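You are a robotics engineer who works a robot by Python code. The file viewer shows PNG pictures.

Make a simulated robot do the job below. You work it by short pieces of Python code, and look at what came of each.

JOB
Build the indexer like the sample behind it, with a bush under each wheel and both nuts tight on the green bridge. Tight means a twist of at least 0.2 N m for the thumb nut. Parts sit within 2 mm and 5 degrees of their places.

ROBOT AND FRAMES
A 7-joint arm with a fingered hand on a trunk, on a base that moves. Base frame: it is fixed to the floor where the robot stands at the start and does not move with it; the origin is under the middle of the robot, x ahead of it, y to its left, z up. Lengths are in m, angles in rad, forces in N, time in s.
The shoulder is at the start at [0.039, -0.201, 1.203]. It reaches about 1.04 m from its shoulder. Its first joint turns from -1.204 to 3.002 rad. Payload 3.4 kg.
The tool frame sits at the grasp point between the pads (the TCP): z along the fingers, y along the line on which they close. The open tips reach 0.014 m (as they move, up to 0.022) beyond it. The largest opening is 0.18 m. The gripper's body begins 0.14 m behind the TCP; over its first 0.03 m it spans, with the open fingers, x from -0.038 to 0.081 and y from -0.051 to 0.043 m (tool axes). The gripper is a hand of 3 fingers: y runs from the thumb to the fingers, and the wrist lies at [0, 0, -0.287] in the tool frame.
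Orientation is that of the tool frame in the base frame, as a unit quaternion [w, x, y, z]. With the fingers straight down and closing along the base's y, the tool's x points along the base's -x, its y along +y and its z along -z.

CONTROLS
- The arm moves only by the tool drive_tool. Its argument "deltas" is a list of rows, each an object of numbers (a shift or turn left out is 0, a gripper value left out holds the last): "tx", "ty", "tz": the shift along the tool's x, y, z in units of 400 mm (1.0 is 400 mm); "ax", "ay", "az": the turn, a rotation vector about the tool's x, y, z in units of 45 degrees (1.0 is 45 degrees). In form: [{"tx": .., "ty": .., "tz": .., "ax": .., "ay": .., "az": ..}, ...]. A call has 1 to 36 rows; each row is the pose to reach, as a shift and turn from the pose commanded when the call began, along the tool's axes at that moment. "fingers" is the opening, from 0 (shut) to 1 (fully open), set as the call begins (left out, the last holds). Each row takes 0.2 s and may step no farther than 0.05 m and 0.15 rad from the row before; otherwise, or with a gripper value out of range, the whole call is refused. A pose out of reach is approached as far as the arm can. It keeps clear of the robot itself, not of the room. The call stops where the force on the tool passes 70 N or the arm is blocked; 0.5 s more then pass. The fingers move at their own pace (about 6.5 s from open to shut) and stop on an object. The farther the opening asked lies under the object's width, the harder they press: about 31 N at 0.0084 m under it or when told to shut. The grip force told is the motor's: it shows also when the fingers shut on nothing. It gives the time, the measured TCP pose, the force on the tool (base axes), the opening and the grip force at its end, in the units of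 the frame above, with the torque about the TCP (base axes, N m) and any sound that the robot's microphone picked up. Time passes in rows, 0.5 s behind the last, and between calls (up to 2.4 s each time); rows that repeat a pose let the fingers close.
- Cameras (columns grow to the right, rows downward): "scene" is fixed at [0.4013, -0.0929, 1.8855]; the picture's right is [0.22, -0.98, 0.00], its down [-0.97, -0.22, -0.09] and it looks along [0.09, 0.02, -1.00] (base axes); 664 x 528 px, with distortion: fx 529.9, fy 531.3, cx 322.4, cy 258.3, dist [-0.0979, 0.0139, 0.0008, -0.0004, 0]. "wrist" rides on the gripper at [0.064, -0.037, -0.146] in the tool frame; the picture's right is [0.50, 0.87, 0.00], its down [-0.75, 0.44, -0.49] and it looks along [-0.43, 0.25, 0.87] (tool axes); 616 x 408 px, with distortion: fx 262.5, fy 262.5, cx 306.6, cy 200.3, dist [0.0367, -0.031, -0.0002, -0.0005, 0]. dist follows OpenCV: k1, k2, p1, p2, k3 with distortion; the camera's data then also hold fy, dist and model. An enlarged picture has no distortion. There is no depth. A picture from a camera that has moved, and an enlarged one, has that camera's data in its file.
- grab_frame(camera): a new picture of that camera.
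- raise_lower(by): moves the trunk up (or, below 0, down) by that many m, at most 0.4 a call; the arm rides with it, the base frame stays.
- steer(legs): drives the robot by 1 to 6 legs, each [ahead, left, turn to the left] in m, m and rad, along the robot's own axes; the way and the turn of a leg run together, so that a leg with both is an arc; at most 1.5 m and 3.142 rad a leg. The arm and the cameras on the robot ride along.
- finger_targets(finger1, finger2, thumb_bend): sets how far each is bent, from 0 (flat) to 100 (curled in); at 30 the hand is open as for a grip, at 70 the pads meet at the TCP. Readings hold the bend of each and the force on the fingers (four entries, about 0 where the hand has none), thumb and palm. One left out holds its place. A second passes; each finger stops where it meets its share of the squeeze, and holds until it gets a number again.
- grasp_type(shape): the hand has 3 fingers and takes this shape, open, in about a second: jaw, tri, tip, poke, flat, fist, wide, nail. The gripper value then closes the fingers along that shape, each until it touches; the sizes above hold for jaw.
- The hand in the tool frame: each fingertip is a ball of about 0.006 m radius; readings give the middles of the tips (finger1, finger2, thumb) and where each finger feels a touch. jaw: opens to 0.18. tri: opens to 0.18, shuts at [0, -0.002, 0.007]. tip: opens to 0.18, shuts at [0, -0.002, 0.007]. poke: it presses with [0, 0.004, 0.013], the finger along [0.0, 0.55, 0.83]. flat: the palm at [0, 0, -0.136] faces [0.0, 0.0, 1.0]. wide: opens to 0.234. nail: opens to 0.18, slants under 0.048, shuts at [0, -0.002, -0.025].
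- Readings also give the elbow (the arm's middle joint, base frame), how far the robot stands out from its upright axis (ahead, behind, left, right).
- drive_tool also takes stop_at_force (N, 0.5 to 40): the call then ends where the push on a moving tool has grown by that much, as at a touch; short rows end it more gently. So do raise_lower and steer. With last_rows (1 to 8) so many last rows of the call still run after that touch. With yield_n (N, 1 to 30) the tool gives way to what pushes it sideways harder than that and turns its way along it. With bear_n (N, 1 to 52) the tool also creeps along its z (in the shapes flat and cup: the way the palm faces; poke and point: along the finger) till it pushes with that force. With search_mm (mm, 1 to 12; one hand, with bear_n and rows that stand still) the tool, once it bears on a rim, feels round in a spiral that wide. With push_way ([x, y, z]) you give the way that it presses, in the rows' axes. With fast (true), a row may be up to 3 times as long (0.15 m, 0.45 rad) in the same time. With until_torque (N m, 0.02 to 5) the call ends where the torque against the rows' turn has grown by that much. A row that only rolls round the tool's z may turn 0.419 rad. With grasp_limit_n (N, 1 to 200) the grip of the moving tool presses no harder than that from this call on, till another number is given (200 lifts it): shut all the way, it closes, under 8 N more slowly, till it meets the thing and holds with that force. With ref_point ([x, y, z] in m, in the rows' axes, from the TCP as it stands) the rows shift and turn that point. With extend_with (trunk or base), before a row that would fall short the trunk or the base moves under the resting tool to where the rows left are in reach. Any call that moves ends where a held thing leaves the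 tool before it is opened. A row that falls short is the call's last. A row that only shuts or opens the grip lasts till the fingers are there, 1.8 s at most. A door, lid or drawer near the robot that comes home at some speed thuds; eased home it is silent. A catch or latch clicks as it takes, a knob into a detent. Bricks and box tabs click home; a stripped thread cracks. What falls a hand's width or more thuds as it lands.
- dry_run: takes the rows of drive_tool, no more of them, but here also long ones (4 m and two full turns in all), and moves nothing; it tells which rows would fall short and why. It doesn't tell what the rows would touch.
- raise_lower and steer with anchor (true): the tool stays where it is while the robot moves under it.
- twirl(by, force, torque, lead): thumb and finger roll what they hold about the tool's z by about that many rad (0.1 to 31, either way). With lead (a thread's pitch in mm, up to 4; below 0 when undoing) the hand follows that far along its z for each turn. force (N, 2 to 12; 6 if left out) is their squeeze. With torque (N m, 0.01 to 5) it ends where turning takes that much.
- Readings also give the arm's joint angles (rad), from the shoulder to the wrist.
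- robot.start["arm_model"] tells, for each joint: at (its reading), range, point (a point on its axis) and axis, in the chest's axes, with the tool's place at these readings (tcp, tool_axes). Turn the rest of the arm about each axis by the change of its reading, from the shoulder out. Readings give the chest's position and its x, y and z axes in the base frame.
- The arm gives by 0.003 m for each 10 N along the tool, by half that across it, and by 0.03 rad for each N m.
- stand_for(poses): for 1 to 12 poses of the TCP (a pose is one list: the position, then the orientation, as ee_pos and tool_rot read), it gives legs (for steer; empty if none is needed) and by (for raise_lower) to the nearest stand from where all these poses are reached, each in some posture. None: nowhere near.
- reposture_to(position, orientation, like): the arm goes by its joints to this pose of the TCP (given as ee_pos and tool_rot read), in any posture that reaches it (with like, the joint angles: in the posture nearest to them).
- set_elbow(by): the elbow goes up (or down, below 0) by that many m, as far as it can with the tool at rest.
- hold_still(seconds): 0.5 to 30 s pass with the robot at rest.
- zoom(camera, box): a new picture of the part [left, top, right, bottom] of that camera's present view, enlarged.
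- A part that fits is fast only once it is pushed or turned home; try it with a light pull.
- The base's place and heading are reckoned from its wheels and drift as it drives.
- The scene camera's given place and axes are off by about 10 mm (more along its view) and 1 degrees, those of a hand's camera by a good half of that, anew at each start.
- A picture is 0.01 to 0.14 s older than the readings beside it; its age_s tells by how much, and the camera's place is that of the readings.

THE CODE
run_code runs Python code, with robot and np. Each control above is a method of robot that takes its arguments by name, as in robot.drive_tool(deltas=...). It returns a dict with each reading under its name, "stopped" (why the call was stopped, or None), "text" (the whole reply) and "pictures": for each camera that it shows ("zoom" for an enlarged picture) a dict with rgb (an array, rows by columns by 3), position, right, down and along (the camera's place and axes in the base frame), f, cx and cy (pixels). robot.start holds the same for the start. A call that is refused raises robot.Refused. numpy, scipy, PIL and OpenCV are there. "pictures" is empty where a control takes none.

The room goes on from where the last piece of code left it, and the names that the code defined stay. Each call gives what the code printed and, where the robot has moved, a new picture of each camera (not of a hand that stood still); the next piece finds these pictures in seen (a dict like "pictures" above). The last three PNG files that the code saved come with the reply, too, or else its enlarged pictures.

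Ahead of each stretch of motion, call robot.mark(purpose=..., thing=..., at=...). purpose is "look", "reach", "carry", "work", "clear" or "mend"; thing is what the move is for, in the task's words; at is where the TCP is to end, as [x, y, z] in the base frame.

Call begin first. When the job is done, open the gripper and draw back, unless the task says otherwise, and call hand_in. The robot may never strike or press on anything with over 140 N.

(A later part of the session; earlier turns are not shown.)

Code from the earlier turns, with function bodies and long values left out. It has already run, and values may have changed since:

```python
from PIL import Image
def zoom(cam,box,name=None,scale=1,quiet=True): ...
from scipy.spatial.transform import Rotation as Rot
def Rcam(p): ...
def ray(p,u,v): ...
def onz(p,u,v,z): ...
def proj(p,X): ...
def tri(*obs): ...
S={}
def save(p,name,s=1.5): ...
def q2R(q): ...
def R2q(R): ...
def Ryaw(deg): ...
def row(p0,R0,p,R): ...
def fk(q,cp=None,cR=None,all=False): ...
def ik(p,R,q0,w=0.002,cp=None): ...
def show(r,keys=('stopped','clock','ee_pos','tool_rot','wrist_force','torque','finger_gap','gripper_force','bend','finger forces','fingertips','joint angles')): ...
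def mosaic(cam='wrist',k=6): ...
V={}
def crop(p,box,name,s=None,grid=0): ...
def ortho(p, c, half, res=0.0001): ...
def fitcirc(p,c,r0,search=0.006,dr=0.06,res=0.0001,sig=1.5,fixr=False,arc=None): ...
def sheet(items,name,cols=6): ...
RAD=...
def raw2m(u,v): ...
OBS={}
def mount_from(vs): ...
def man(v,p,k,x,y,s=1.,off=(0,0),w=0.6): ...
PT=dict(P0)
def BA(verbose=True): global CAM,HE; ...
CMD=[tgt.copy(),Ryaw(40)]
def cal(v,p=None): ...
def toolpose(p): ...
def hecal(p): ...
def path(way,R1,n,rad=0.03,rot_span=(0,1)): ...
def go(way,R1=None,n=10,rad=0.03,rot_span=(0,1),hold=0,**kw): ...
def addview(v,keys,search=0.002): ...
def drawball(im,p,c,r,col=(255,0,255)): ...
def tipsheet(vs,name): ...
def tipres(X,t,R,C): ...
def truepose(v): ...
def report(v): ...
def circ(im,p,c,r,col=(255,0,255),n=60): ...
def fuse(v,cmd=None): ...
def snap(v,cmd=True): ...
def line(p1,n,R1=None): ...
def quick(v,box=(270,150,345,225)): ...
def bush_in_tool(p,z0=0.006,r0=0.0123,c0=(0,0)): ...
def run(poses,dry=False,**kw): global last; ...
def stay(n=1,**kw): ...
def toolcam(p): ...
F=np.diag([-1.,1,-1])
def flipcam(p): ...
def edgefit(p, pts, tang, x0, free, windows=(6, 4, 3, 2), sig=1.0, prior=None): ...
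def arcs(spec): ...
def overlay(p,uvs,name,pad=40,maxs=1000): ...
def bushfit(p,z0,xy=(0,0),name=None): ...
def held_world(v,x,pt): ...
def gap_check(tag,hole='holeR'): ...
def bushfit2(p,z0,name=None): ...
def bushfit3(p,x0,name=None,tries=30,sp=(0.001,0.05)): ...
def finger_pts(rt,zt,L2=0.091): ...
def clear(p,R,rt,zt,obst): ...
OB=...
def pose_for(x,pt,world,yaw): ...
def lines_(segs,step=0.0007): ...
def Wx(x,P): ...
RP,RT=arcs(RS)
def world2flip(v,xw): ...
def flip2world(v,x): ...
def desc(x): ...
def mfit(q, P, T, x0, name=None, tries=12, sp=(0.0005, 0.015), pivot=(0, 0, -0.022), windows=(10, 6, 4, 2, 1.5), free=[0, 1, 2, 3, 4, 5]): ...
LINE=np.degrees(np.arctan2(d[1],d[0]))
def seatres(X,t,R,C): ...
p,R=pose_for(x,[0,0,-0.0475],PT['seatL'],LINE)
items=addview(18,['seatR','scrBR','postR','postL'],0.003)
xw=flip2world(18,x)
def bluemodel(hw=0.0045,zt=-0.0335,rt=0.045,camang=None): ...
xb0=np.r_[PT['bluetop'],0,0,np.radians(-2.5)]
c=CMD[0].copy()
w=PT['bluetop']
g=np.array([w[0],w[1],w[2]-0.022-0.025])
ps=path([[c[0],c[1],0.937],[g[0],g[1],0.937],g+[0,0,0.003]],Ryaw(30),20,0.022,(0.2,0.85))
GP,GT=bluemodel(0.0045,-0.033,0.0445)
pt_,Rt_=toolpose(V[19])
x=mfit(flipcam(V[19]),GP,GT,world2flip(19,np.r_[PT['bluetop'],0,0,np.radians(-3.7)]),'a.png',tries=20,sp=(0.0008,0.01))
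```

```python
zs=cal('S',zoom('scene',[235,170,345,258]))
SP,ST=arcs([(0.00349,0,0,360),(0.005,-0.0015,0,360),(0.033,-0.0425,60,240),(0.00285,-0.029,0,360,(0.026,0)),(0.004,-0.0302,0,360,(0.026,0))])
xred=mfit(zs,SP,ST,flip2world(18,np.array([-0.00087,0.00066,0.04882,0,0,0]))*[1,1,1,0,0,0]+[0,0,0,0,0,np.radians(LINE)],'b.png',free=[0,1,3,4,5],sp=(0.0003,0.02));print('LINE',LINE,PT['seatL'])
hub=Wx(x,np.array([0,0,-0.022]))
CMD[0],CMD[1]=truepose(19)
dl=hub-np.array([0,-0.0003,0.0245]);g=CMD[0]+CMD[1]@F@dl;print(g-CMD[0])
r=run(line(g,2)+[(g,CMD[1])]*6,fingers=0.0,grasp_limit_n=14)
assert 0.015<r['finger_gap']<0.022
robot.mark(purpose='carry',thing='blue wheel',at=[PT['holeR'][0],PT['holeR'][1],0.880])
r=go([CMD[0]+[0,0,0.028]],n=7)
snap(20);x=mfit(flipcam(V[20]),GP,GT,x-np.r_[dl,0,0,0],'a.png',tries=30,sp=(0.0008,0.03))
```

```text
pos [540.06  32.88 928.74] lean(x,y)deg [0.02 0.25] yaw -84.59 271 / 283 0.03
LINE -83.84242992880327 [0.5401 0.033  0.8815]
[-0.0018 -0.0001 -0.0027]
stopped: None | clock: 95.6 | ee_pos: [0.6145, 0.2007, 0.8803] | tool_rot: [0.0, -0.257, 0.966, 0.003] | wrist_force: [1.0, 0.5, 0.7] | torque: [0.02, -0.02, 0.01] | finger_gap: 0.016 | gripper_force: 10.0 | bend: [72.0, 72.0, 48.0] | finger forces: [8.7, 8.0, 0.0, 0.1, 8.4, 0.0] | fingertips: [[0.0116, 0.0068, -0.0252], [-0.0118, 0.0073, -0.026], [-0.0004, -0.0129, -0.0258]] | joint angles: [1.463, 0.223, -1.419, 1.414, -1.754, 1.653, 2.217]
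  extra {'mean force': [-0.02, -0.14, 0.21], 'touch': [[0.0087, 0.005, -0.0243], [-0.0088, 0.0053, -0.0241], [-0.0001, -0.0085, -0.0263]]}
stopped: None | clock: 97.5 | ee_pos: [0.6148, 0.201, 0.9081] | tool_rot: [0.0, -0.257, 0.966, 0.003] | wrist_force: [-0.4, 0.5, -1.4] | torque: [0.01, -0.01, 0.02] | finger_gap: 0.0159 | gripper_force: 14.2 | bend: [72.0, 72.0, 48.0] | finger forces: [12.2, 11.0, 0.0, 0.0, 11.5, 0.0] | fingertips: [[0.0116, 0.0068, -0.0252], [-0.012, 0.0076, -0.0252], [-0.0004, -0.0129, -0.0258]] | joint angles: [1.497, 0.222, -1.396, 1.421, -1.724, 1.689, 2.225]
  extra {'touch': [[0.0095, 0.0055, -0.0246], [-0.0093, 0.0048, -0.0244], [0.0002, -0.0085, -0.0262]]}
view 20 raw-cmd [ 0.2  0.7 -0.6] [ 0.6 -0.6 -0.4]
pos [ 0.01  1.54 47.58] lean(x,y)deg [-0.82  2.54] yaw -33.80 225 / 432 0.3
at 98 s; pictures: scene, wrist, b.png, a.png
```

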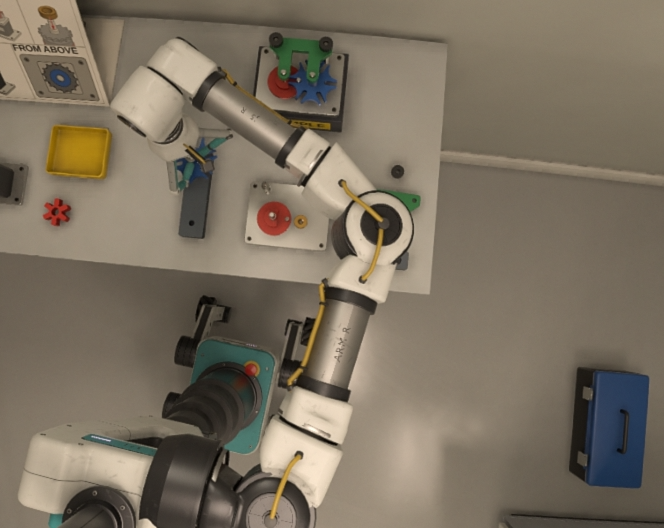

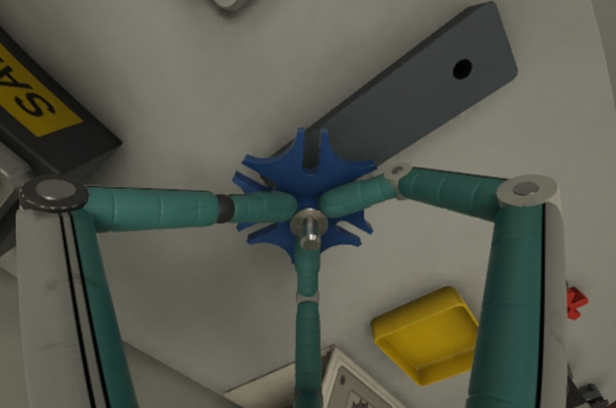

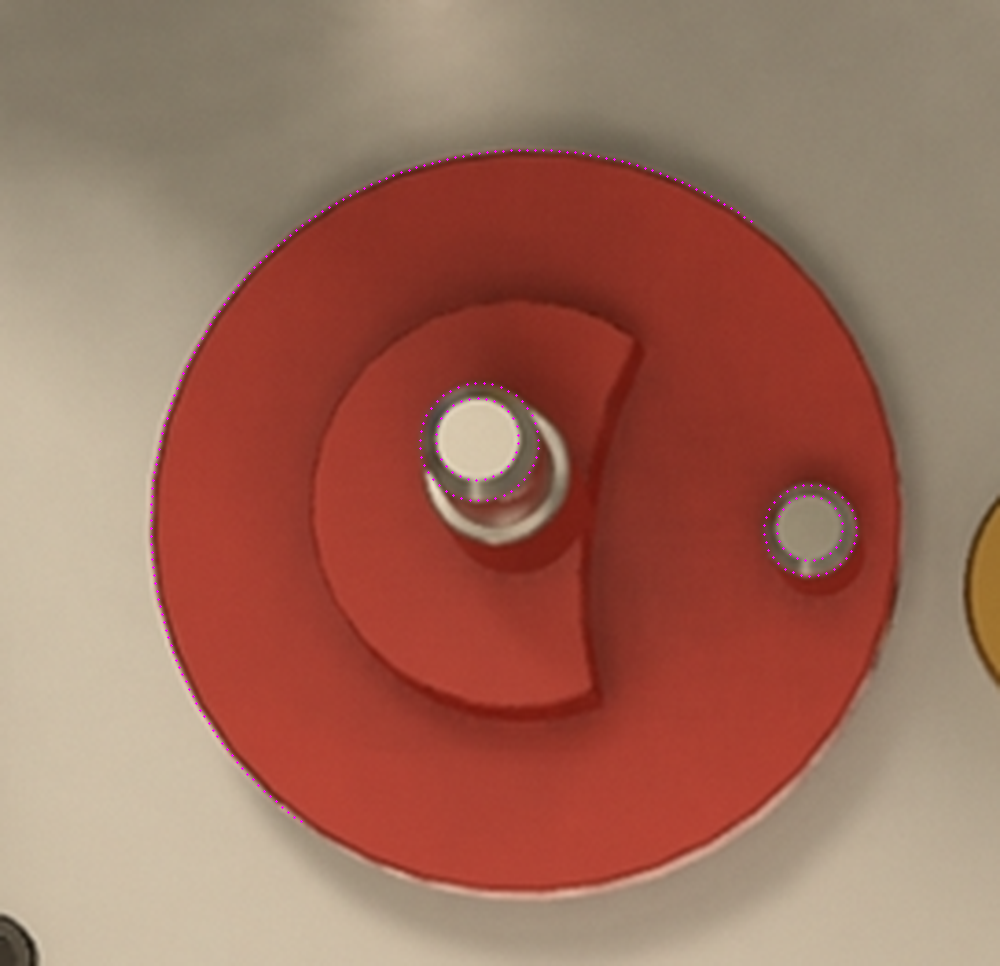

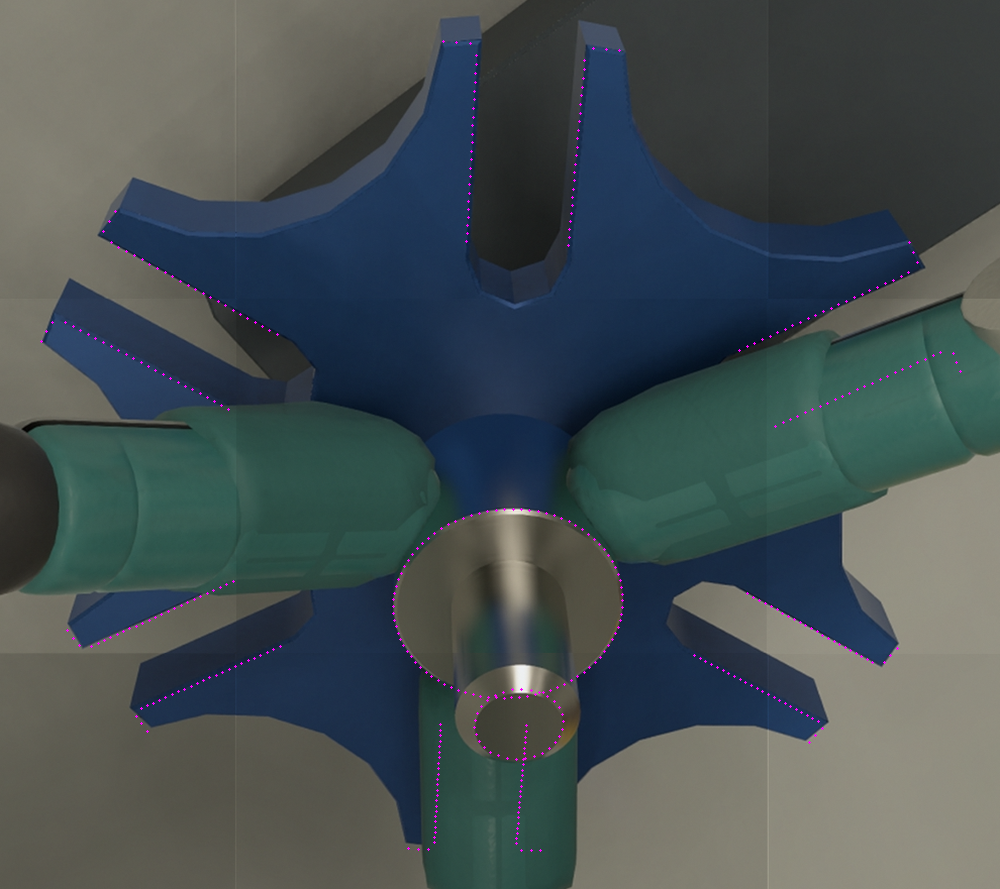

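```python
PT['redtop2']=xred[:3].copy();PT['pin2']=Wx(xred,np.array([0.026,0,-0.029]));RAD.update(redtop2=0.0035,pin2=0.00285)
d=PT['pin2']-PT['seatR'];BY=np.degrees(np.arctan2(d[1],d[0]))-120;print(BY)
p,R=pose_for(x,[0,0,-0.0475],PT['seatR']+[0,0,0.048],BY);c=CMD[0].copy()
ps=path([[c[0]-0.006,c[1]-0.02,0.968],[p[0],p[1],0.968],p],R,24,0.03,(0.1,0.75))
def wheelclear(a,b):
    Rf=b@F;t=np.linspace(0,2*np.pi,60);pts_=np.vstack([np.stack([r*np.cos(t),r*np.sin(t),z+0*t],1) for r,z in((0.0455,-0.041),(0.035,-0.041),(0.025,-0.041),(0.012,-0.048),(0.005,-0.067),(0.005,-0.057))])
    W=Wx(x,pts_)@Rf.T+a
    return round(1000*min(np.hypot(np.maximum(np.linalg.norm(W[:,:2]-c[:2],axis=1)-r,0),np.maximum(W[:,2]-c[2],0)).min() for c,r in OB.values()))
print(p,run(ps,dry=True),[wheelclear(a,b) for a,b in ps],clear(p-[0,0,0.048],R,0.024,-0.025,OB))
assert min(wheelclear(a,b) for a,b in ps)>=5
r=run(ps)
snap(21);x=mfit(flipcam(V[21]),GP,GT,x,'a.png',tries=20,sp=(0.0007,0.02))
items=addview(21,['scrFR','scrBR','postR','postL','nut1','redtop2','scrFL'],0.003);sheet(items,'b.png',7)
```

```text
-23.84585627634287
[ 0.5444 -0.0179  0.9295] every row is in reach
fingertips at the last pose, as now bent (base frame): [[0.532, -0.015, 0.955], [0.556, -0.01, 0.956], [0.547, -0.032, 0.955]] [92, 90, 89, 87, 86, 83, 77, 67, 55, 45, 39, 32, 21, 19, 25, 22, 25, 32, 33, 24, 16, 11, 9, 7] {'studL': 27, 'studR': 33, 'postL': 34, 'postR': 29, 'redshaft': 28}
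stopped: None | clock: 102.7 | ee_pos: [0.5452, -0.0186, 0.9307] | tool_rot: [-0.008, -0.086, 0.996, 0.02] | wrist_force: [0.0, 0.1, -2.9] | torque: [0.01, 0.01, -0.02] | finger_gap: 0.016 | gripper_force: 13.9 | bend: [72.0, 72.0, 48.0] | finger forces: [12.6, 11.1, 0.0, 0.1, 10.1, 0.0] | fingertips: [[0.0116, 0.0068, -0.0252], [-0.012, 0.0076, -0.0252], [-0.0004, -0.0129, -0.0258]] | joint angles: [1.426, 0.829, -1.276, 1.916, -1.623, 1.73, 2.461]
  extra {'touch': [[0.0087, 0.0056, -0.023], [-0.0095, 0.0051, -0.0226], [-0.0002, -0.0097, -0.026]]}
view 21 raw-cmd [1.  0.8 0.8] [ 0.8 -0.7  1.2]
pos [-0.05  0.72 47.93] lean(x,y)deg [-0.46  1.41] yaw -33.20 218 / 432 0.36
scrFR [-0.26  0.19  0.  ] 8.33
scrBR [-2.07 -0.01  0.  ] 8.08
postR [-0.21  0.12  0.  ] 5.94
postL [-0.13  0.23  0.  ] 5.95
nut1 [-0.57  0.32  0.  ] 8.79
redtop2 [-1.26  0.48  0.  ] 7.66
scrFL [ 1.82 -0.76  0.  ] 7.35
at 103 s; pictures: scene, wrist, a.png, b.png
```

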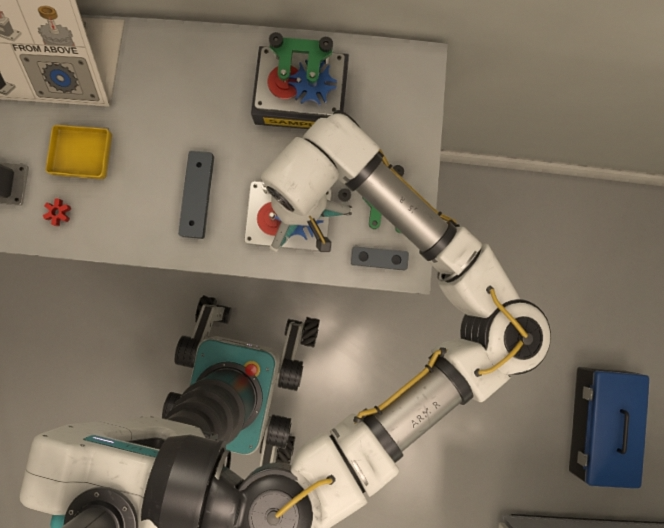

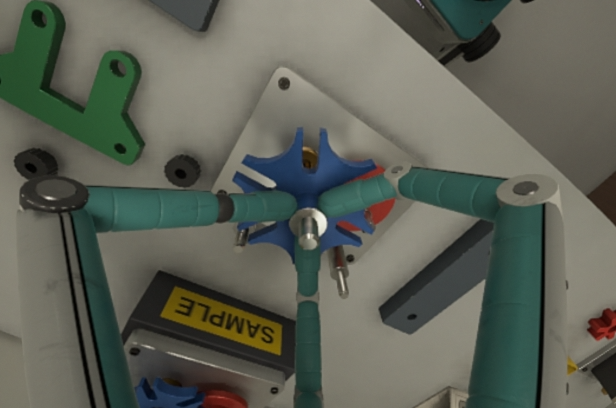

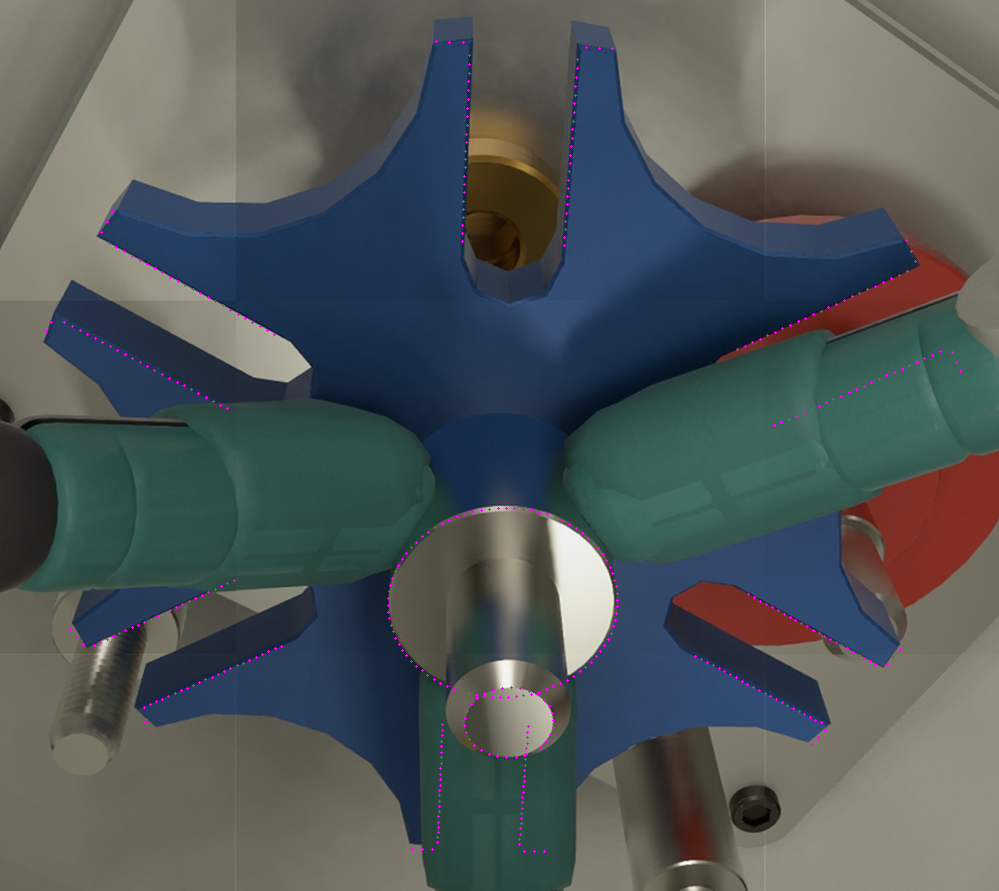

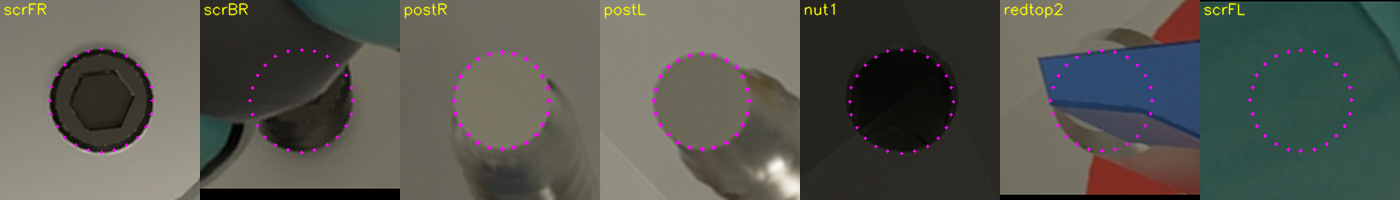

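```python
for k in('scrBR','redtop2','scrFL'):OBS.pop((21,k))
addview(21,['brBL','brFL','brFR','nut2'],0.002)
for k in('brBL','brFL','brFR','nut2','nut1'):OBS[(21,k)]['w']=0.4
BA(False);report(21);xw=flip2world(21,x);print(desc(xw));print('foot - seat',Wx(xw,np.array([0,0,-0.0635]))-PT['seatR'])
CMD[0],CMD[1]=truepose(21)
p,R=pose_for(x,[0,0,-0.0475],PT['seatR'],BY)
ps=line(p+[0,0,0.043],2,R)+[(p+[0,0,z],R) for z in (0.039,0.035,0.031,0.027,0.024,0.022,0.021)]
r=run(ps,stop_at_force=4)
snap(22);x=mfit(flipcam(V[22]),GP,GT,x,'a.png',tries=20,sp=(0.0007,0.02))
items=addview(22,['scrFR','postR','postL','nut1','redtop2','brBL','brFL'],0.002);sheet(items,'b.png',7)
for k in('brBL','brFL','nut1'):OBS[(22,k)]['w']=0.4
fr=OBS.pop((22,'redtop2'))
BA(False);report(22);xw=flip2world(22,x);print(desc(xw));print('foot - seat',Wx(xw,np.array([0,0,-0.0635]))-PT['seatR'])
```

```text
brBL [-0.59  0.57  0.  ] 8.62
brFL [-0.53  0.33  0.  ] 10.46
brFR [-0.51  0.61  0.  ] 10.52
nut2 [-0.88  0.64  0.  ] 8.58
handeye [ 0.0045 -0.001  -0.0011  0.0055  0.0027  0.0097] sd [0.0003 0.0003 0.0005 0.0009 0.0009 0.0013] rms 0.3313082937791544
outliers []
true [ 0.5451 -0.018   0.9301] cmd [ 0.5444 -0.0179  0.9295] diff mm [ 0.65 -0.07  0.6 ] rot deg [-0.19 -0.16 -0.08]
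pos [545.83 -19.11 978.04] lean(x,y)deg [ 0.39 -0.86] yaw -23.31
foot - seat [0.0002 0.0002 0.033 ]
stopped: None | clock: 104.8 | ee_pos: [0.5449, -0.0181, 0.9013] | tool_rot: [-0.008, -0.081, 0.997, 0.013] | wrist_force: [0.7, 0.0, -1.6] | torque: [0.01, -0.01, -0.02] | finger_gap: 0.016 | gripper_force: 14.0 | bend: [72.0, 72.0, 48.0] | finger forces: [12.6, 11.6, 0.1, 0.0, 9.7, 0.0] | fingertips: [[0.0116, 0.0068, -0.0252], [-0.012, 0.0076, -0.0252], [-0.0004, -0.0129, -0.0258]] | joint angles: [1.41, 0.829, -1.325, 1.92, -1.663, 1.684, 2.475]
  extra {'touch': [[0.009, 0.0049, -0.0228], [-0.009, 0.005, -0.0231], [-0.0001, -0.0095, -0.0263]]}
view 22 raw-cmd [-0.5  0.7 -0.9] [ 0.1 -0.2 -0.8]
pos [ 0.08  0.8  47.59] lean(x,y)deg [-0.33  1.28] yaw -33.44 209 / 432 0.25
scrFR [ 0.08 -0.02  0.  ] 8.34
postR [-0.27 -0.01  0.  ] 5.9
postL [-0.44 -0.46  0.  ] 5.92
nut1 [-0.56 -0.05  0.  ] 8.08
redtop2 [-0.1  -0.01  0.  ] 6.8
brBL [-0.1   0.32  0.  ] 8.51
brFL [-0.1   0.17  0.  ] 10.47
handeye [ 0.0045 -0.001  -0.0011  0.0053  0.0027  0.0097] sd [0.0003 0.0003 0.0005 0.0009 0.0009 0.0012] rms 0.34286157006245327
outliers []
true [ 0.5447 -0.0178  0.902 ] cmd [ 0.5448 -0.0179  0.9021] diff mm [-0.17  0.11 -0.15] rot deg [ 0.08  0.16 -0.1 ]
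pos [545.31 -18.16 949.57] lean(x,y)deg [ 0.31 -0.19] yaw -24.19
foot - seat [-0.0003  0.0004  0.0045]
at 105 s; pictures: scene, wrist, a.png, b.png
```

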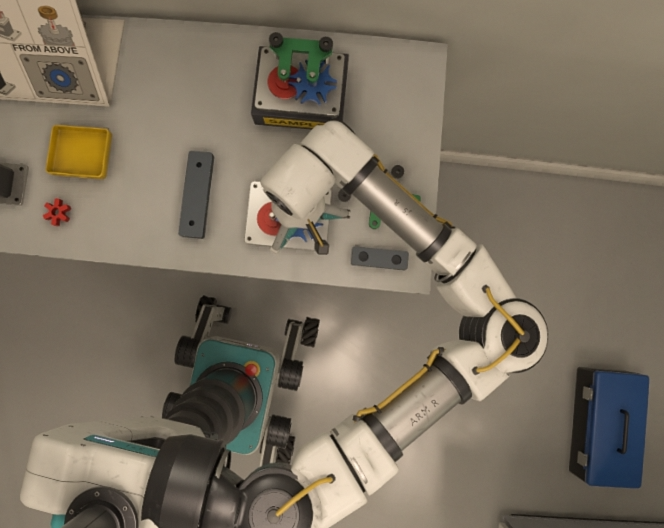

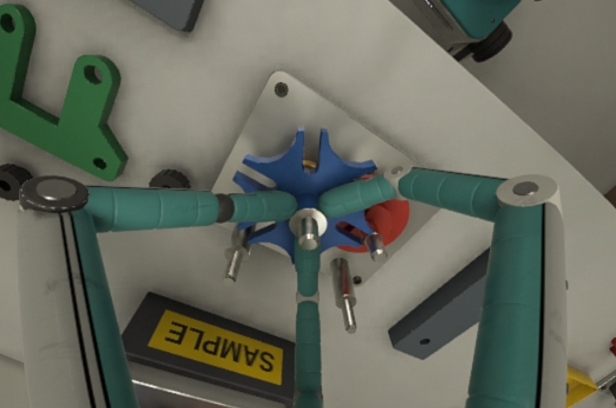

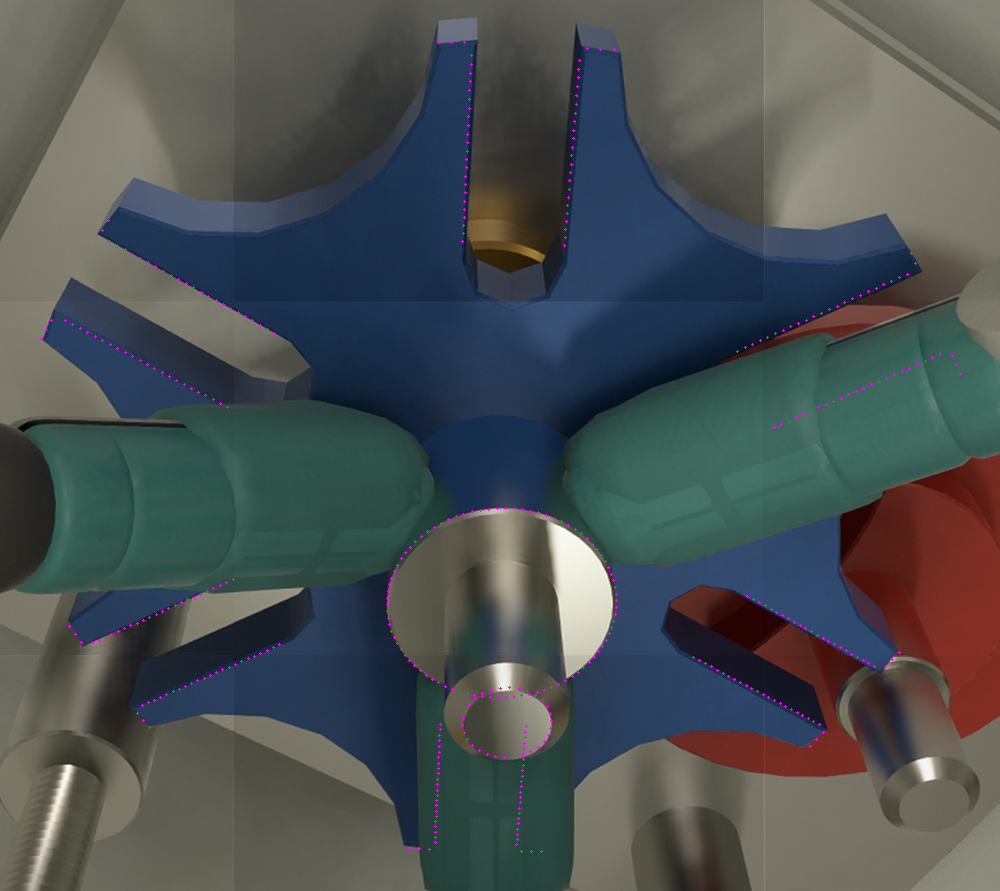

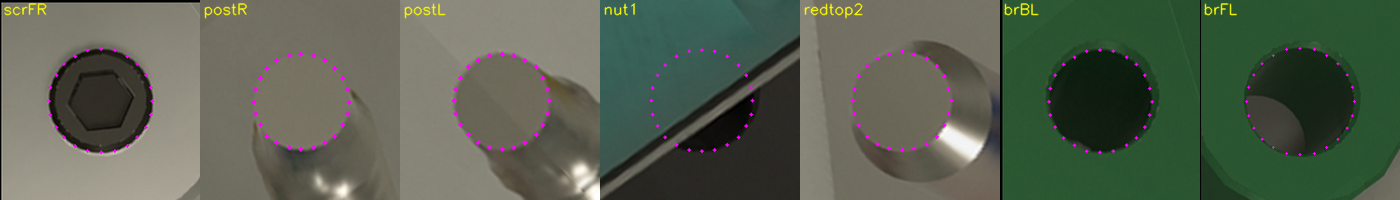

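```python
OBS.pop((22,'nut1'))
CMD[0],CMD[1]=truepose(22)
p,R=pose_for(x,[0,0,-0.0475],PT['seatR'],BY)
ps=[(p+[0,0,z],R) for z in (0.0192,0.018,0.0168,0.0156,0.0144,0.0132,0.012,0.0108,0.0096,0.0084,0.0072,0.0058,0.0042,0.0027,0.0015,0.0006,-0.0002,-0.001,-0.0018,-0.0026)]
r=run(ps,stop_at_force=4.5)
snap(23,False);x=mfit(flipcam(V[23]),GP,GT,x,'a.png',tries=20,sp=(0.0007,0.02))
items=addview(23,['scrFR','postR','postL','brBL','brFL'],0.003);sheet(items,'b.png',7)
for k in('brBL','brFL'):OBS[(23,k)]['w']=0.4
BA(False);report(23);xw=flip2world(23,x);print(desc(xw));print('shoulder - seat',Wx(xw,np.array([0,0,-0.0475]))-PT['seatR'])
```

```text
stopped: stopped in row 20: the force on the tool changed by as much as was asked; the commanded pose now lies on the row's line, as far along as the tool got | clock: 109.6 | ee_pos: [0.5438, -0.0175, 0.8812] | tool_rot: [-0.003, -0.085, 0.996, 0.01] | wrist_force: [-0.2, 0.0, -1.0] | torque: [0.0, -0.02, 0.02] | finger_gap: 0.0157 | gripper_force: 14.1 | bend: [72.0, 72.0, 48.0] | finger forces: [13.4, 12.6, 0.0, 0.0, 10.5, 0.0] | fingertips: [[0.0122, 0.0068, -0.0263], [-0.012, 0.0076, -0.0252], [-0.0004, -0.0129, -0.0258]] | joint angles: [1.379, 0.829, -1.34, 1.925, -1.705, 1.656, 2.466]
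  extra {'touch': [[0.0087, 0.0048, -0.0233], [-0.0095, 0.0048, -0.0231], [0.0, -0.0106, -0.0253]]}
view 23 raw-cmd [-0.4  1.  -1. ] [-1.1  0.6  0. ]
pos [ 1.68  1.46 45.89] lean(x,y)deg [0.41 1.97] yaw -33.98 243 / 432 0.24
scrFR [-0.5   0.97  0.  ] 8.32
postR [-1.1   0.51  0.  ] 5.92
postL [-1.    0.06  0.  ] 5.92
brBL [-1.17  1.25  0.  ] 8.44
brFL [-0.99  1.31  0.  ] 10.52
handeye [ 0.0044 -0.0011 -0.001   0.0052  0.0026  0.0093] sd [0.0003 0.0002 0.0005 0.0008 0.0009 0.0012] rms 0.3366655500818406
outliers []
true [ 0.5445 -0.0181  0.8812] cmd [ 0.5449 -0.0181  0.8812] diff mm [-0.37 -0.03  0.02] rot deg [-0.15 -0.12  0.16]
pos [546.23 -17.26 927.12] lean(x,y)deg [0.49 0.96] yaw -24.22
shoulder - seat [ 0.0005  0.0002 -0.0018]
at 110 s; pictures: scene, wrist, a.png, b.png
```

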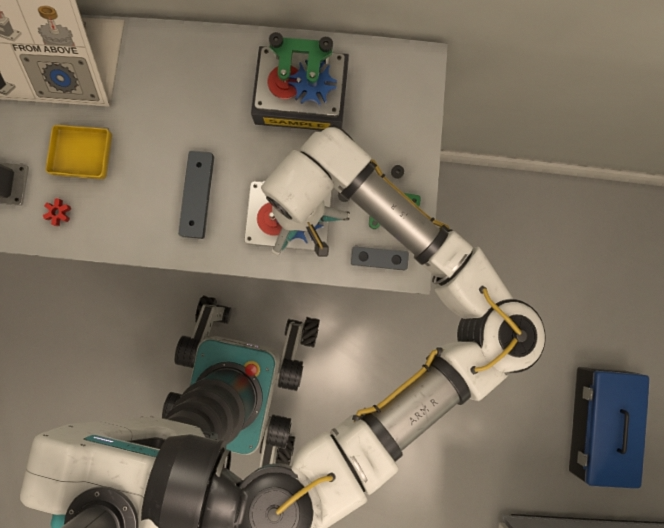

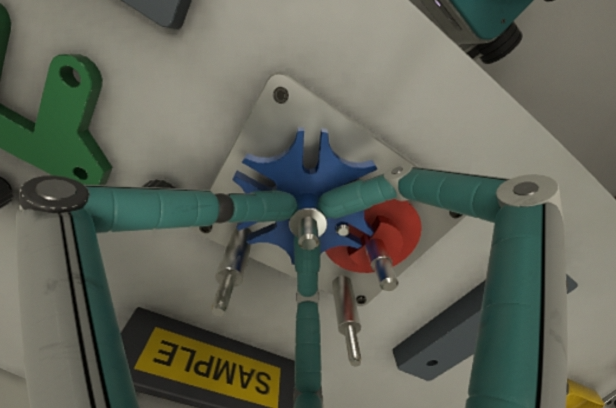

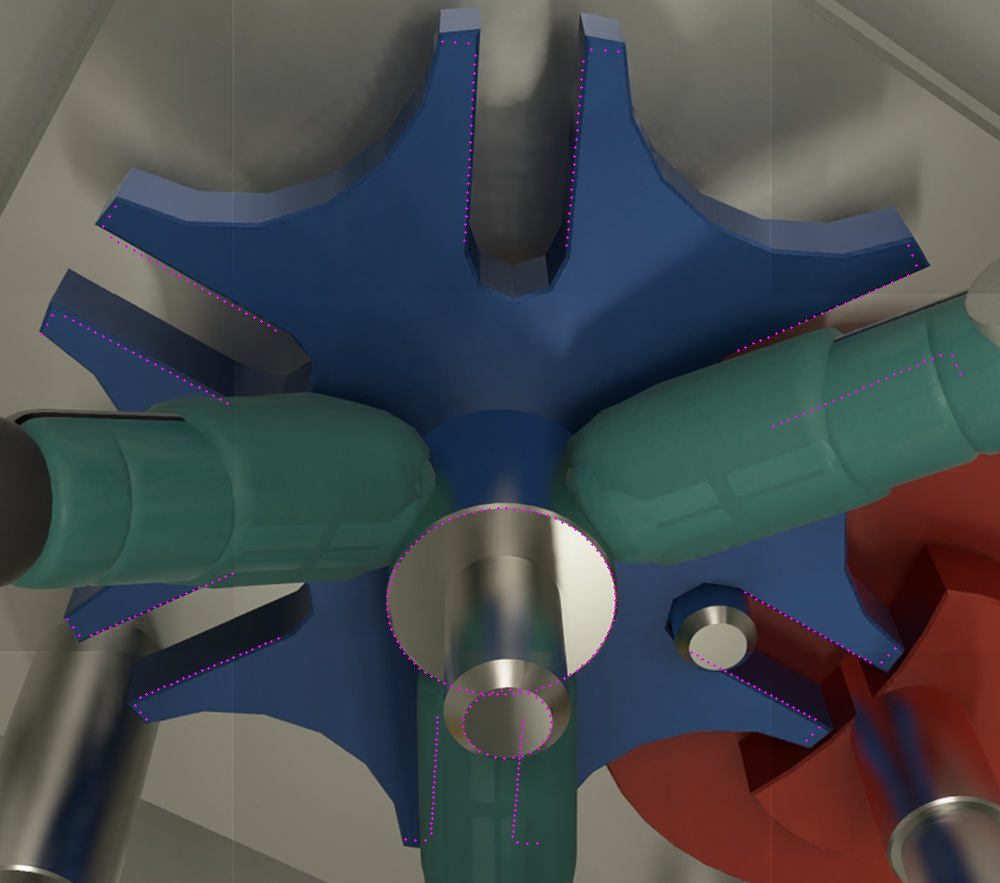

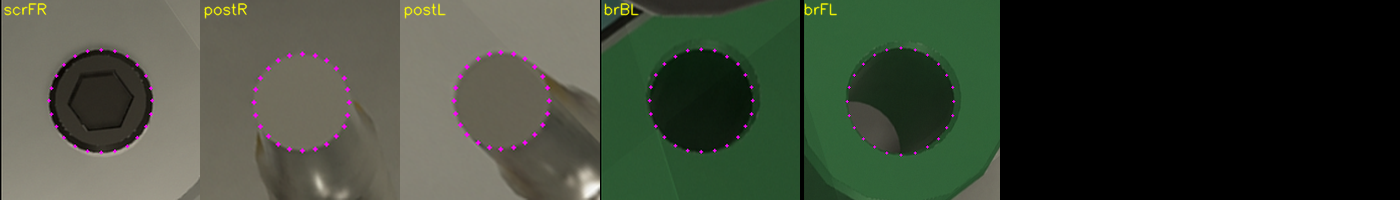

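```python
bc=(PT['brBL']+PT['brBR'])/2;d=PT['brBL']-PT['brBR'];byaw=np.arctan2(d[1],d[0])-np.pi/2;print(bc,np.degrees(byaw))
xbr0=np.r_[bc,0,0,byaw];Rb=Rot.from_rotvec(xbr0[3:]).as_matrix()
for k in('brBL','brBR','brFL','brFR','nut1','nut2'):print(k,(PT[k]-bc)@Rb)
pc=(PT['postL']+PT['postR'])/2;d=PT['postL']-PT['postR'];pyaw=np.arctan2(d[1],d[0])-np.pi/2;Rp=Rot.from_euler('z',pyaw).as_matrix();print(pc,np.degrees(pyaw))
for k in('postL','postR','seatL','seatR','S_red','S_blue','S_nutL'):print(k,(PT[k]-pc)@Rp)
c0_=bc+[-0.02,0,0]
Image.fromarray(ortho(cal('S',S['bridge']),c0_,0.065,0.000125)).save('a.png');print(c0_)
crop(V[21],[700,2000,1900,2448],'b.png',1)
```

```text
[ 0.6306 -0.1818  0.8689] 3.3398224630849747
brBL [ 0.      0.0449 -0.    ]
brBR [ 0.     -0.0449  0.    ]
brFL [-0.0559  0.026   0.    ]
brFR [-0.0558 -0.026  -0.    ]
nut1 [-0.0101  0.0919  0.006 ]
nut2 [ 0.0518 -0.0048  0.006 ]
[0.5983 0.0137 0.9366] 6.2519654115083085
postL [ 0.      0.0449 -0.    ]
postR [ 0.     -0.0449  0.    ]
seatL [-0.0558  0.0256 -0.0553]
seatR [-0.0562 -0.026  -0.0552]
S_red [0.1934 0.0256 0.0521]
S_blue [ 0.1937 -0.0262  0.0519]
S_nutL [0.2489 0.0442 0.0636]
[ 0.6106 -0.1818  0.8689]
b.png [700, 2000, 1900, 2448] scale 1
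at 110 s; pictures: a.png, b.png
```

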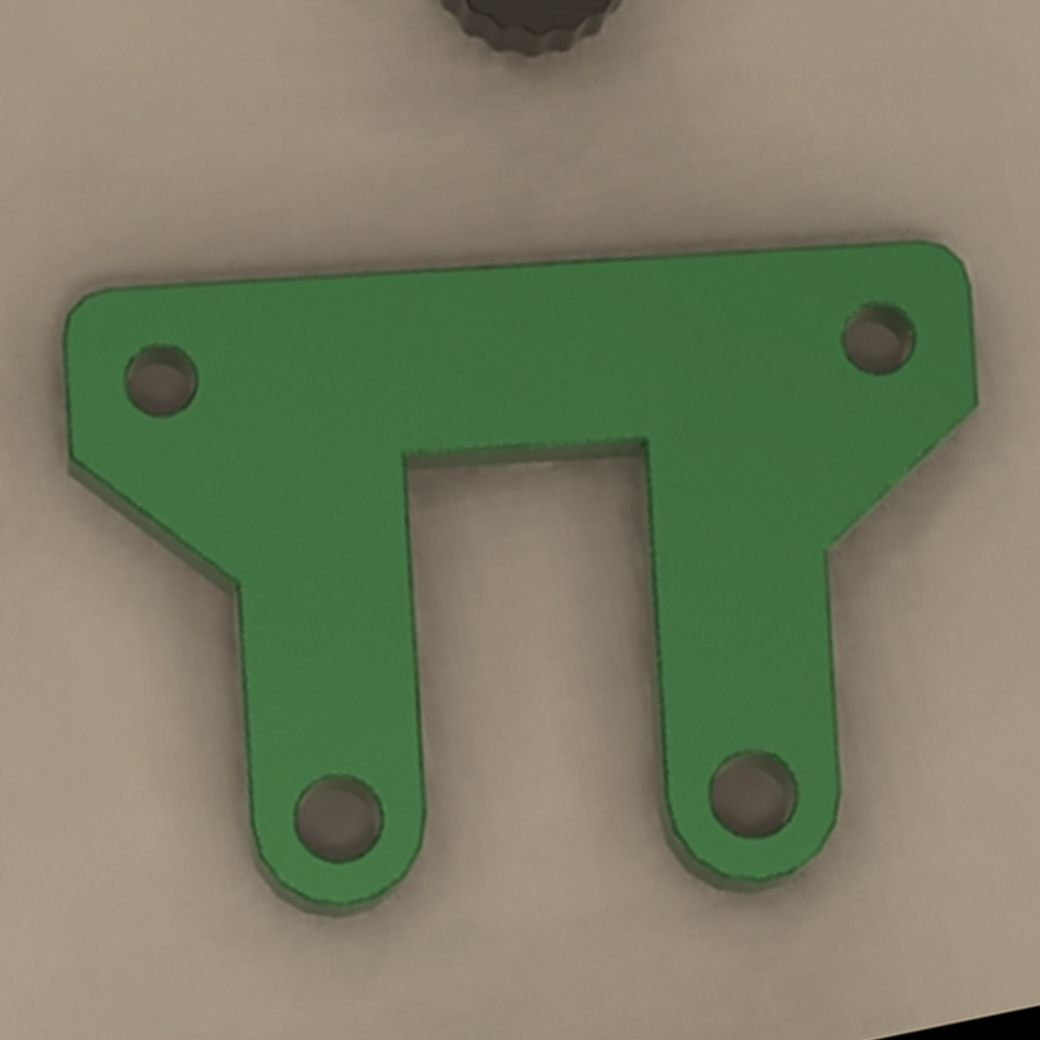

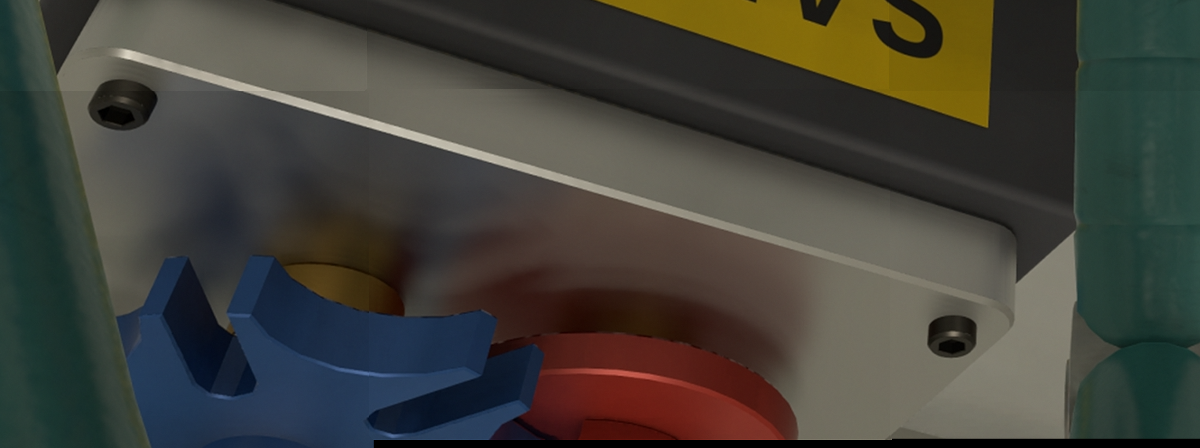

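```python
OB.update(blueshaft=(PT['seatR']+[0,0,0.0475],0.005),bluehub=(PT['seatR']+[0,0,0.0315],0.01))
ZT=PT['brBL'][2]-0.010
g=Wx(xbr0,np.array([0.007,0,0]));g[2]=ZT+0.0078-0.025
c=CMD[0].copy()
ps=path([[c[0],c[1],0.94],[g[0],g[1],0.94],g+[0,0,0.016]],Ryaw(np.degrees(byaw)+30),22,0.025,(0.2,0.85))
print(run(ps,dry=True),[min(clear(a,b,0.024 if i<3 else 0.03,-0.025,OB).values()) for i,(a,b) in enumerate(ps)])
robot.mark(purpose='clear',thing='blue wheel',at=[c[0],c[1],0.93])
stay(1,fingers=0.255)
robot.mark(purpose='reach',thing='green bridge',at=list(g))
r=run(ps)
snap(24)
def sym(pts): return pts+[((a[0],-a[1],a[2]),(b[0],-b[1],b[2])) for a,b in pts]
ze=-0.0003
LP,LT=lines_(sym([((0.012,0.001,ze),(0.012,0.05,ze)),((-0.011,0.001,ze),(-0.011,0.013,ze)),((-0.013,0.015,ze),(-0.055,0.015,ze)),((-0.028,0.037,ze),(-0.055,0.037,ze)),((0.006,0.057,ze),(-0.008,0.057,ze))]),0.0012)
AP,AT=arcs([(0.00425,-0.0005,0,360,(0,0.045)),(0.00425,-0.0005,0,360,(0,-0.045)),(0.00525,-0.0005,0,360,(-0.056,0.026)),(0.00525,-0.0005,0,360,(-0.056,-0.026))])
BRP,BRT=np.vstack([LP,AP]),np.vstack([LT,AT])
def nominalcam(v):
    pt_,Rt_=toolpose(V[v]);CAM[v]=(pt_+Rt_@HE[0],Rt_@HE[1])
nominalcam(24)
x=mfit(flipcam(V[24]),BRP,BRT,world2flip(24,xbr0),'a.png',tries=20,sp=(0.0008,0.005),pivot=(0,0,0))
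save(zoom('scene',[235,170,345,258]),'b.png')
```

```text
every row is in reach
fingertips at the last pose, as now bent (base frame): [[0.624, -0.182, 0.884], [0.644, -0.169, 0.884], [0.645, -0.193, 0.884]] [5, 5, 7, 16, 21, 28, 27, 22, 25, 36, 52, 69, 87, 104, 114, 110, 103, 98, 95, 93, 91, 91]
stopped: None | clock: 110.9 | ee_pos: [0.5436, -0.0178, 0.881] | tool_rot: [-0.003, -0.085, 0.996, 0.01] | wrist_force: [0.5, 1.0, -0.6] | torque: [0.0, 0.01, -0.01] | finger_gap: 0.0461 | gripper_force: 0.1 | bend: [64.0, 64.0, 48.0] | finger forces: [0.0, 0.1, 0.0, 0.1, 0.0, 0.0] | fingertips: [[0.0249, 0.0155, -0.0249], [-0.0263, 0.0154, -0.0247], [0.0001, -0.029, -0.0247]] | joint angles: [1.379, 0.831, -1.34, 1.925, -1.707, 1.656, 2.466]
  extra {'mean force': [0.23, 0.19, 0.0]}
stopped: None | clock: 115.7 | ee_pos: [0.6373, -0.1817, 0.8569] | tool_rot: [-0.001, -0.289, 0.957, 0.001] | wrist_force: [-0.7, 0.8, -0.7] | torque: [0.0, -0.01, 0.0] | finger_gap: 0.0461 | gripper_force: 0.0 | bend: [64.0, 64.0, 48.0] | finger forces: [0.0, 0.0, 0.0, 0.1, 0.0, 0.0] | fingertips: [[0.0249, 0.0155, -0.0249], [-0.0263, 0.0154, -0.0247], [0.0001, -0.029, -0.0247]] | joint angles: [1.367, 1.012, -1.333, 1.587, -1.716, 1.583, 1.539]
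view 24 raw-cmd [0.9 0.4 0.5] [-0.3 -0.4 -0.8]
pos [-5.85  3.51 11.04] lean(x,y)deg [-0.05  0.22] yaw -30.20 311 / 406 0.24
at 116 s; pictures: scene, wrist, a.png, b.png
```

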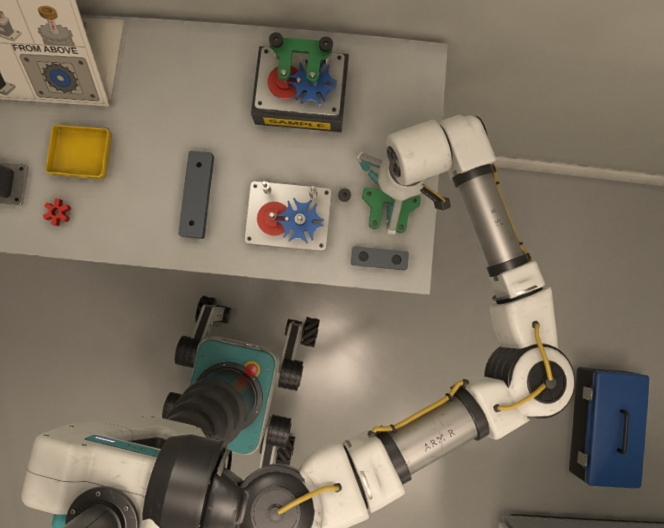

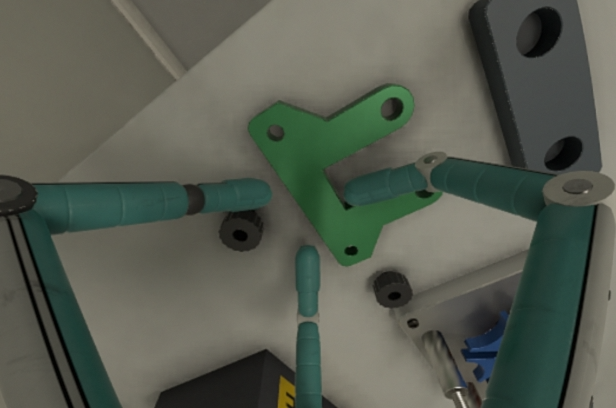

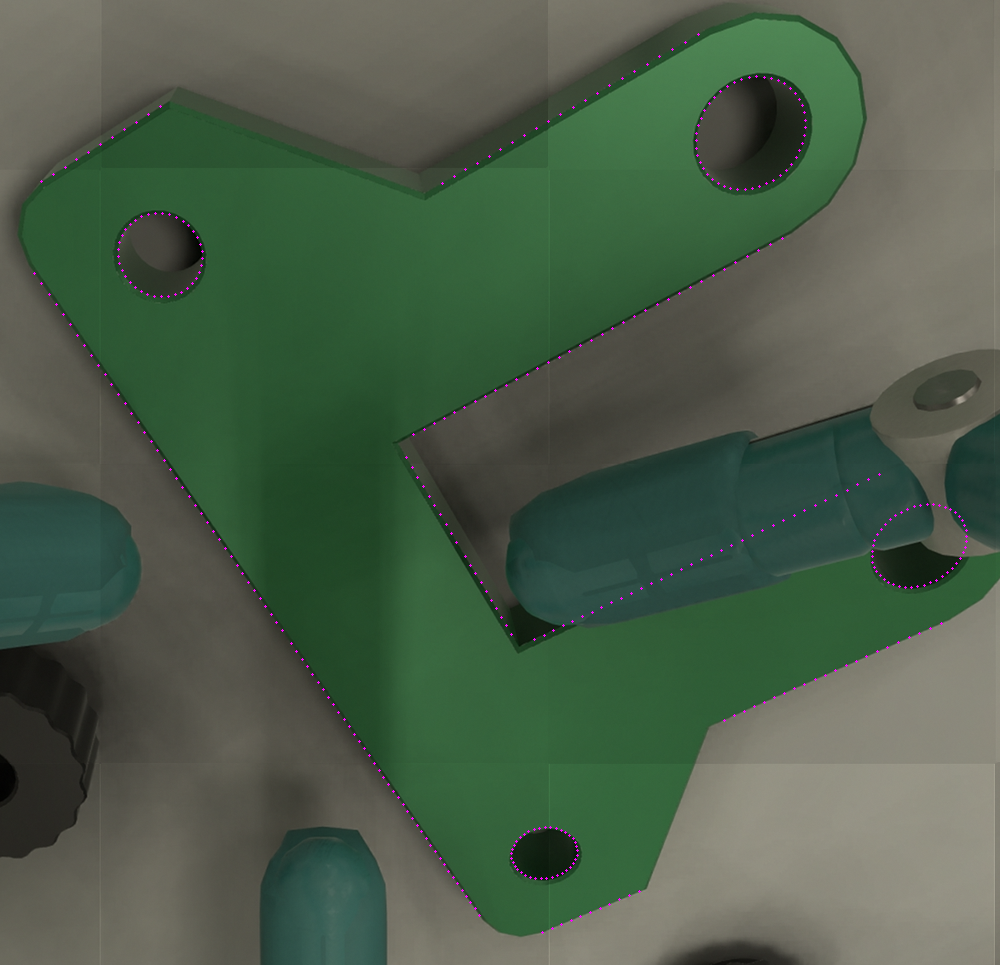

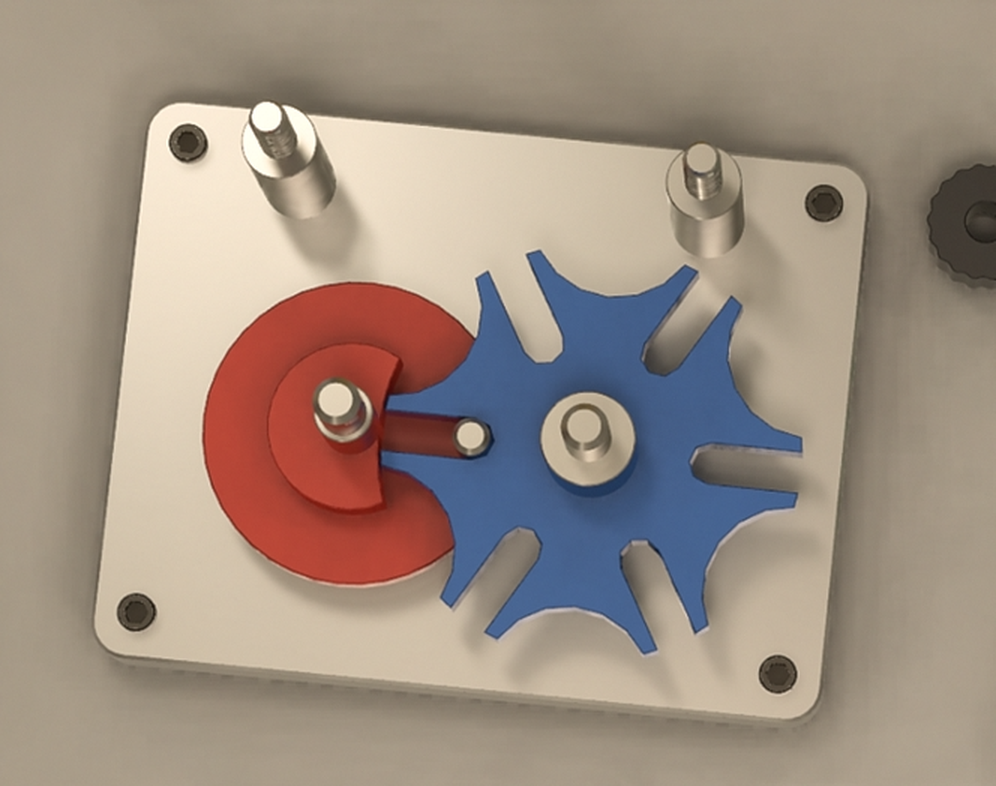

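```python
zs=cal('S',zoom('scene',[235,170,345,258]))
xred=mfit(zs,SP,ST,xred,free=[0,1,3,4,5],sp=(0.0003,0.02))
xblue=mfit(zs,GP,GT,np.r_[PT['seatR'][:2],0.9288,0,0,np.radians(BY)],free=[0,1,3,4,5],sp=(0.0003,0.01));print(PT['seatL'],PT['seatR'],LINE,LINE+60)
c=CMD[0].copy()
ps=[(c-[0,0,z],CMD[1]) for z in (0.002,0.005,0.008,0.011,0.013,0.0145,0.0153,0.016,0.0166,0.0172,0.0178,0.0184,0.019)]
r=run(ps,stop_at_force=3)
print(c[2]-r['ee_pos'][2])
assert c[2]-r['ee_pos'][2]>0.0135
stay(6,fingers=0.0,grasp_limit_n=12,bear_n=3);CMD[0][:2]=c[:2]
snap(25);x=mfit(flipcam(V[25]),BRP,BRT,x+[0,0,0.0165,0,0,0],'a.png',tries=30,sp=(0.001,0.01),pivot=(0,0,0))
```

```text
pos [540.06  33.08 928.74] lean(x,y)deg [0.04 0.23] yaw -84.37 258 / 283 0.21
pos [545.11 -18.27 928.8 ] lean(x,y)deg [ 0.25 -0.24] yaw -24.26 367 / 432 0.25
[0.5401 0.0331 0.8813] [ 0.5453 -0.0182  0.8815] -83.84242992880327 -23.84242992880327
stopped: stopped in row 12: the force on the tool changed by as much as was asked; the commanded pose now lies on the row's line, as far along as the tool got | clock: 118.6 | ee_pos: [0.6368, -0.1814, 0.8426] | tool_rot: [-0.001, -0.289, 0.957, -0.002] | wrist_force: [-0.3, 0.7, 1.8] | torque: [-0.03, -0.05, 0.04] | finger_gap: 0.0461 | gripper_force: 0.0 | bend: [64.0, 64.0, 48.0] | finger forces: [0.0, 0.1, 0.1, 0.0, 1.8, 0.0] | fingertips: [[0.0249, 0.0155, -0.0249], [-0.0263, 0.0154, -0.0247], [0.0001, -0.029, -0.0247]] | joint angles: [1.342, 1.009, -1.34, 1.583, -1.731, 1.555, 1.539]
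  extra {'touch': [None, None, [0.0, -0.0293, -0.0193]]}
0.015071900362771395
stopped: None | clock: 121.9 | ee_pos: [0.637, -0.1807, 0.8406] | tool_rot: [-0.001, -0.289, 0.957, 0.0] | wrist_force: [-0.1, -0.8, 2.4] | torque: [0.03, 0.05, 0.0] | finger_gap: 0.0252 | gripper_force: 11.7 | bend: [68.0, 73.0, 48.0] | finger forces: [13.4, 8.0, 0.0, 0.0, 4.2, 0.0] | fingertips: [[0.021, 0.0115, -0.0255], [-0.0113, 0.0016, -0.0268], [-0.0002, -0.0146, -0.0281]] | joint angles: [1.337, 1.009, -1.34, 1.578, -1.731, 1.552, 1.536]
  extra {'mean force': [0.22, 0.5, 3.12], 'touch': [[0.0181, 0.0091, -0.0243], [-0.0058, 0.0021, -0.0234], [0.0039, -0.013, -0.0276]]}
view 25 raw-cmd [-0.1  0.1 -0.6] [-0.6  0.6  0. ]
pos [-7.76  2.87 29.04] lean(x,y)deg [-0.03  0.14] yaw -30.86 277 / 406 0.22
at 122 s; pictures: scene, wrist, a.png
```

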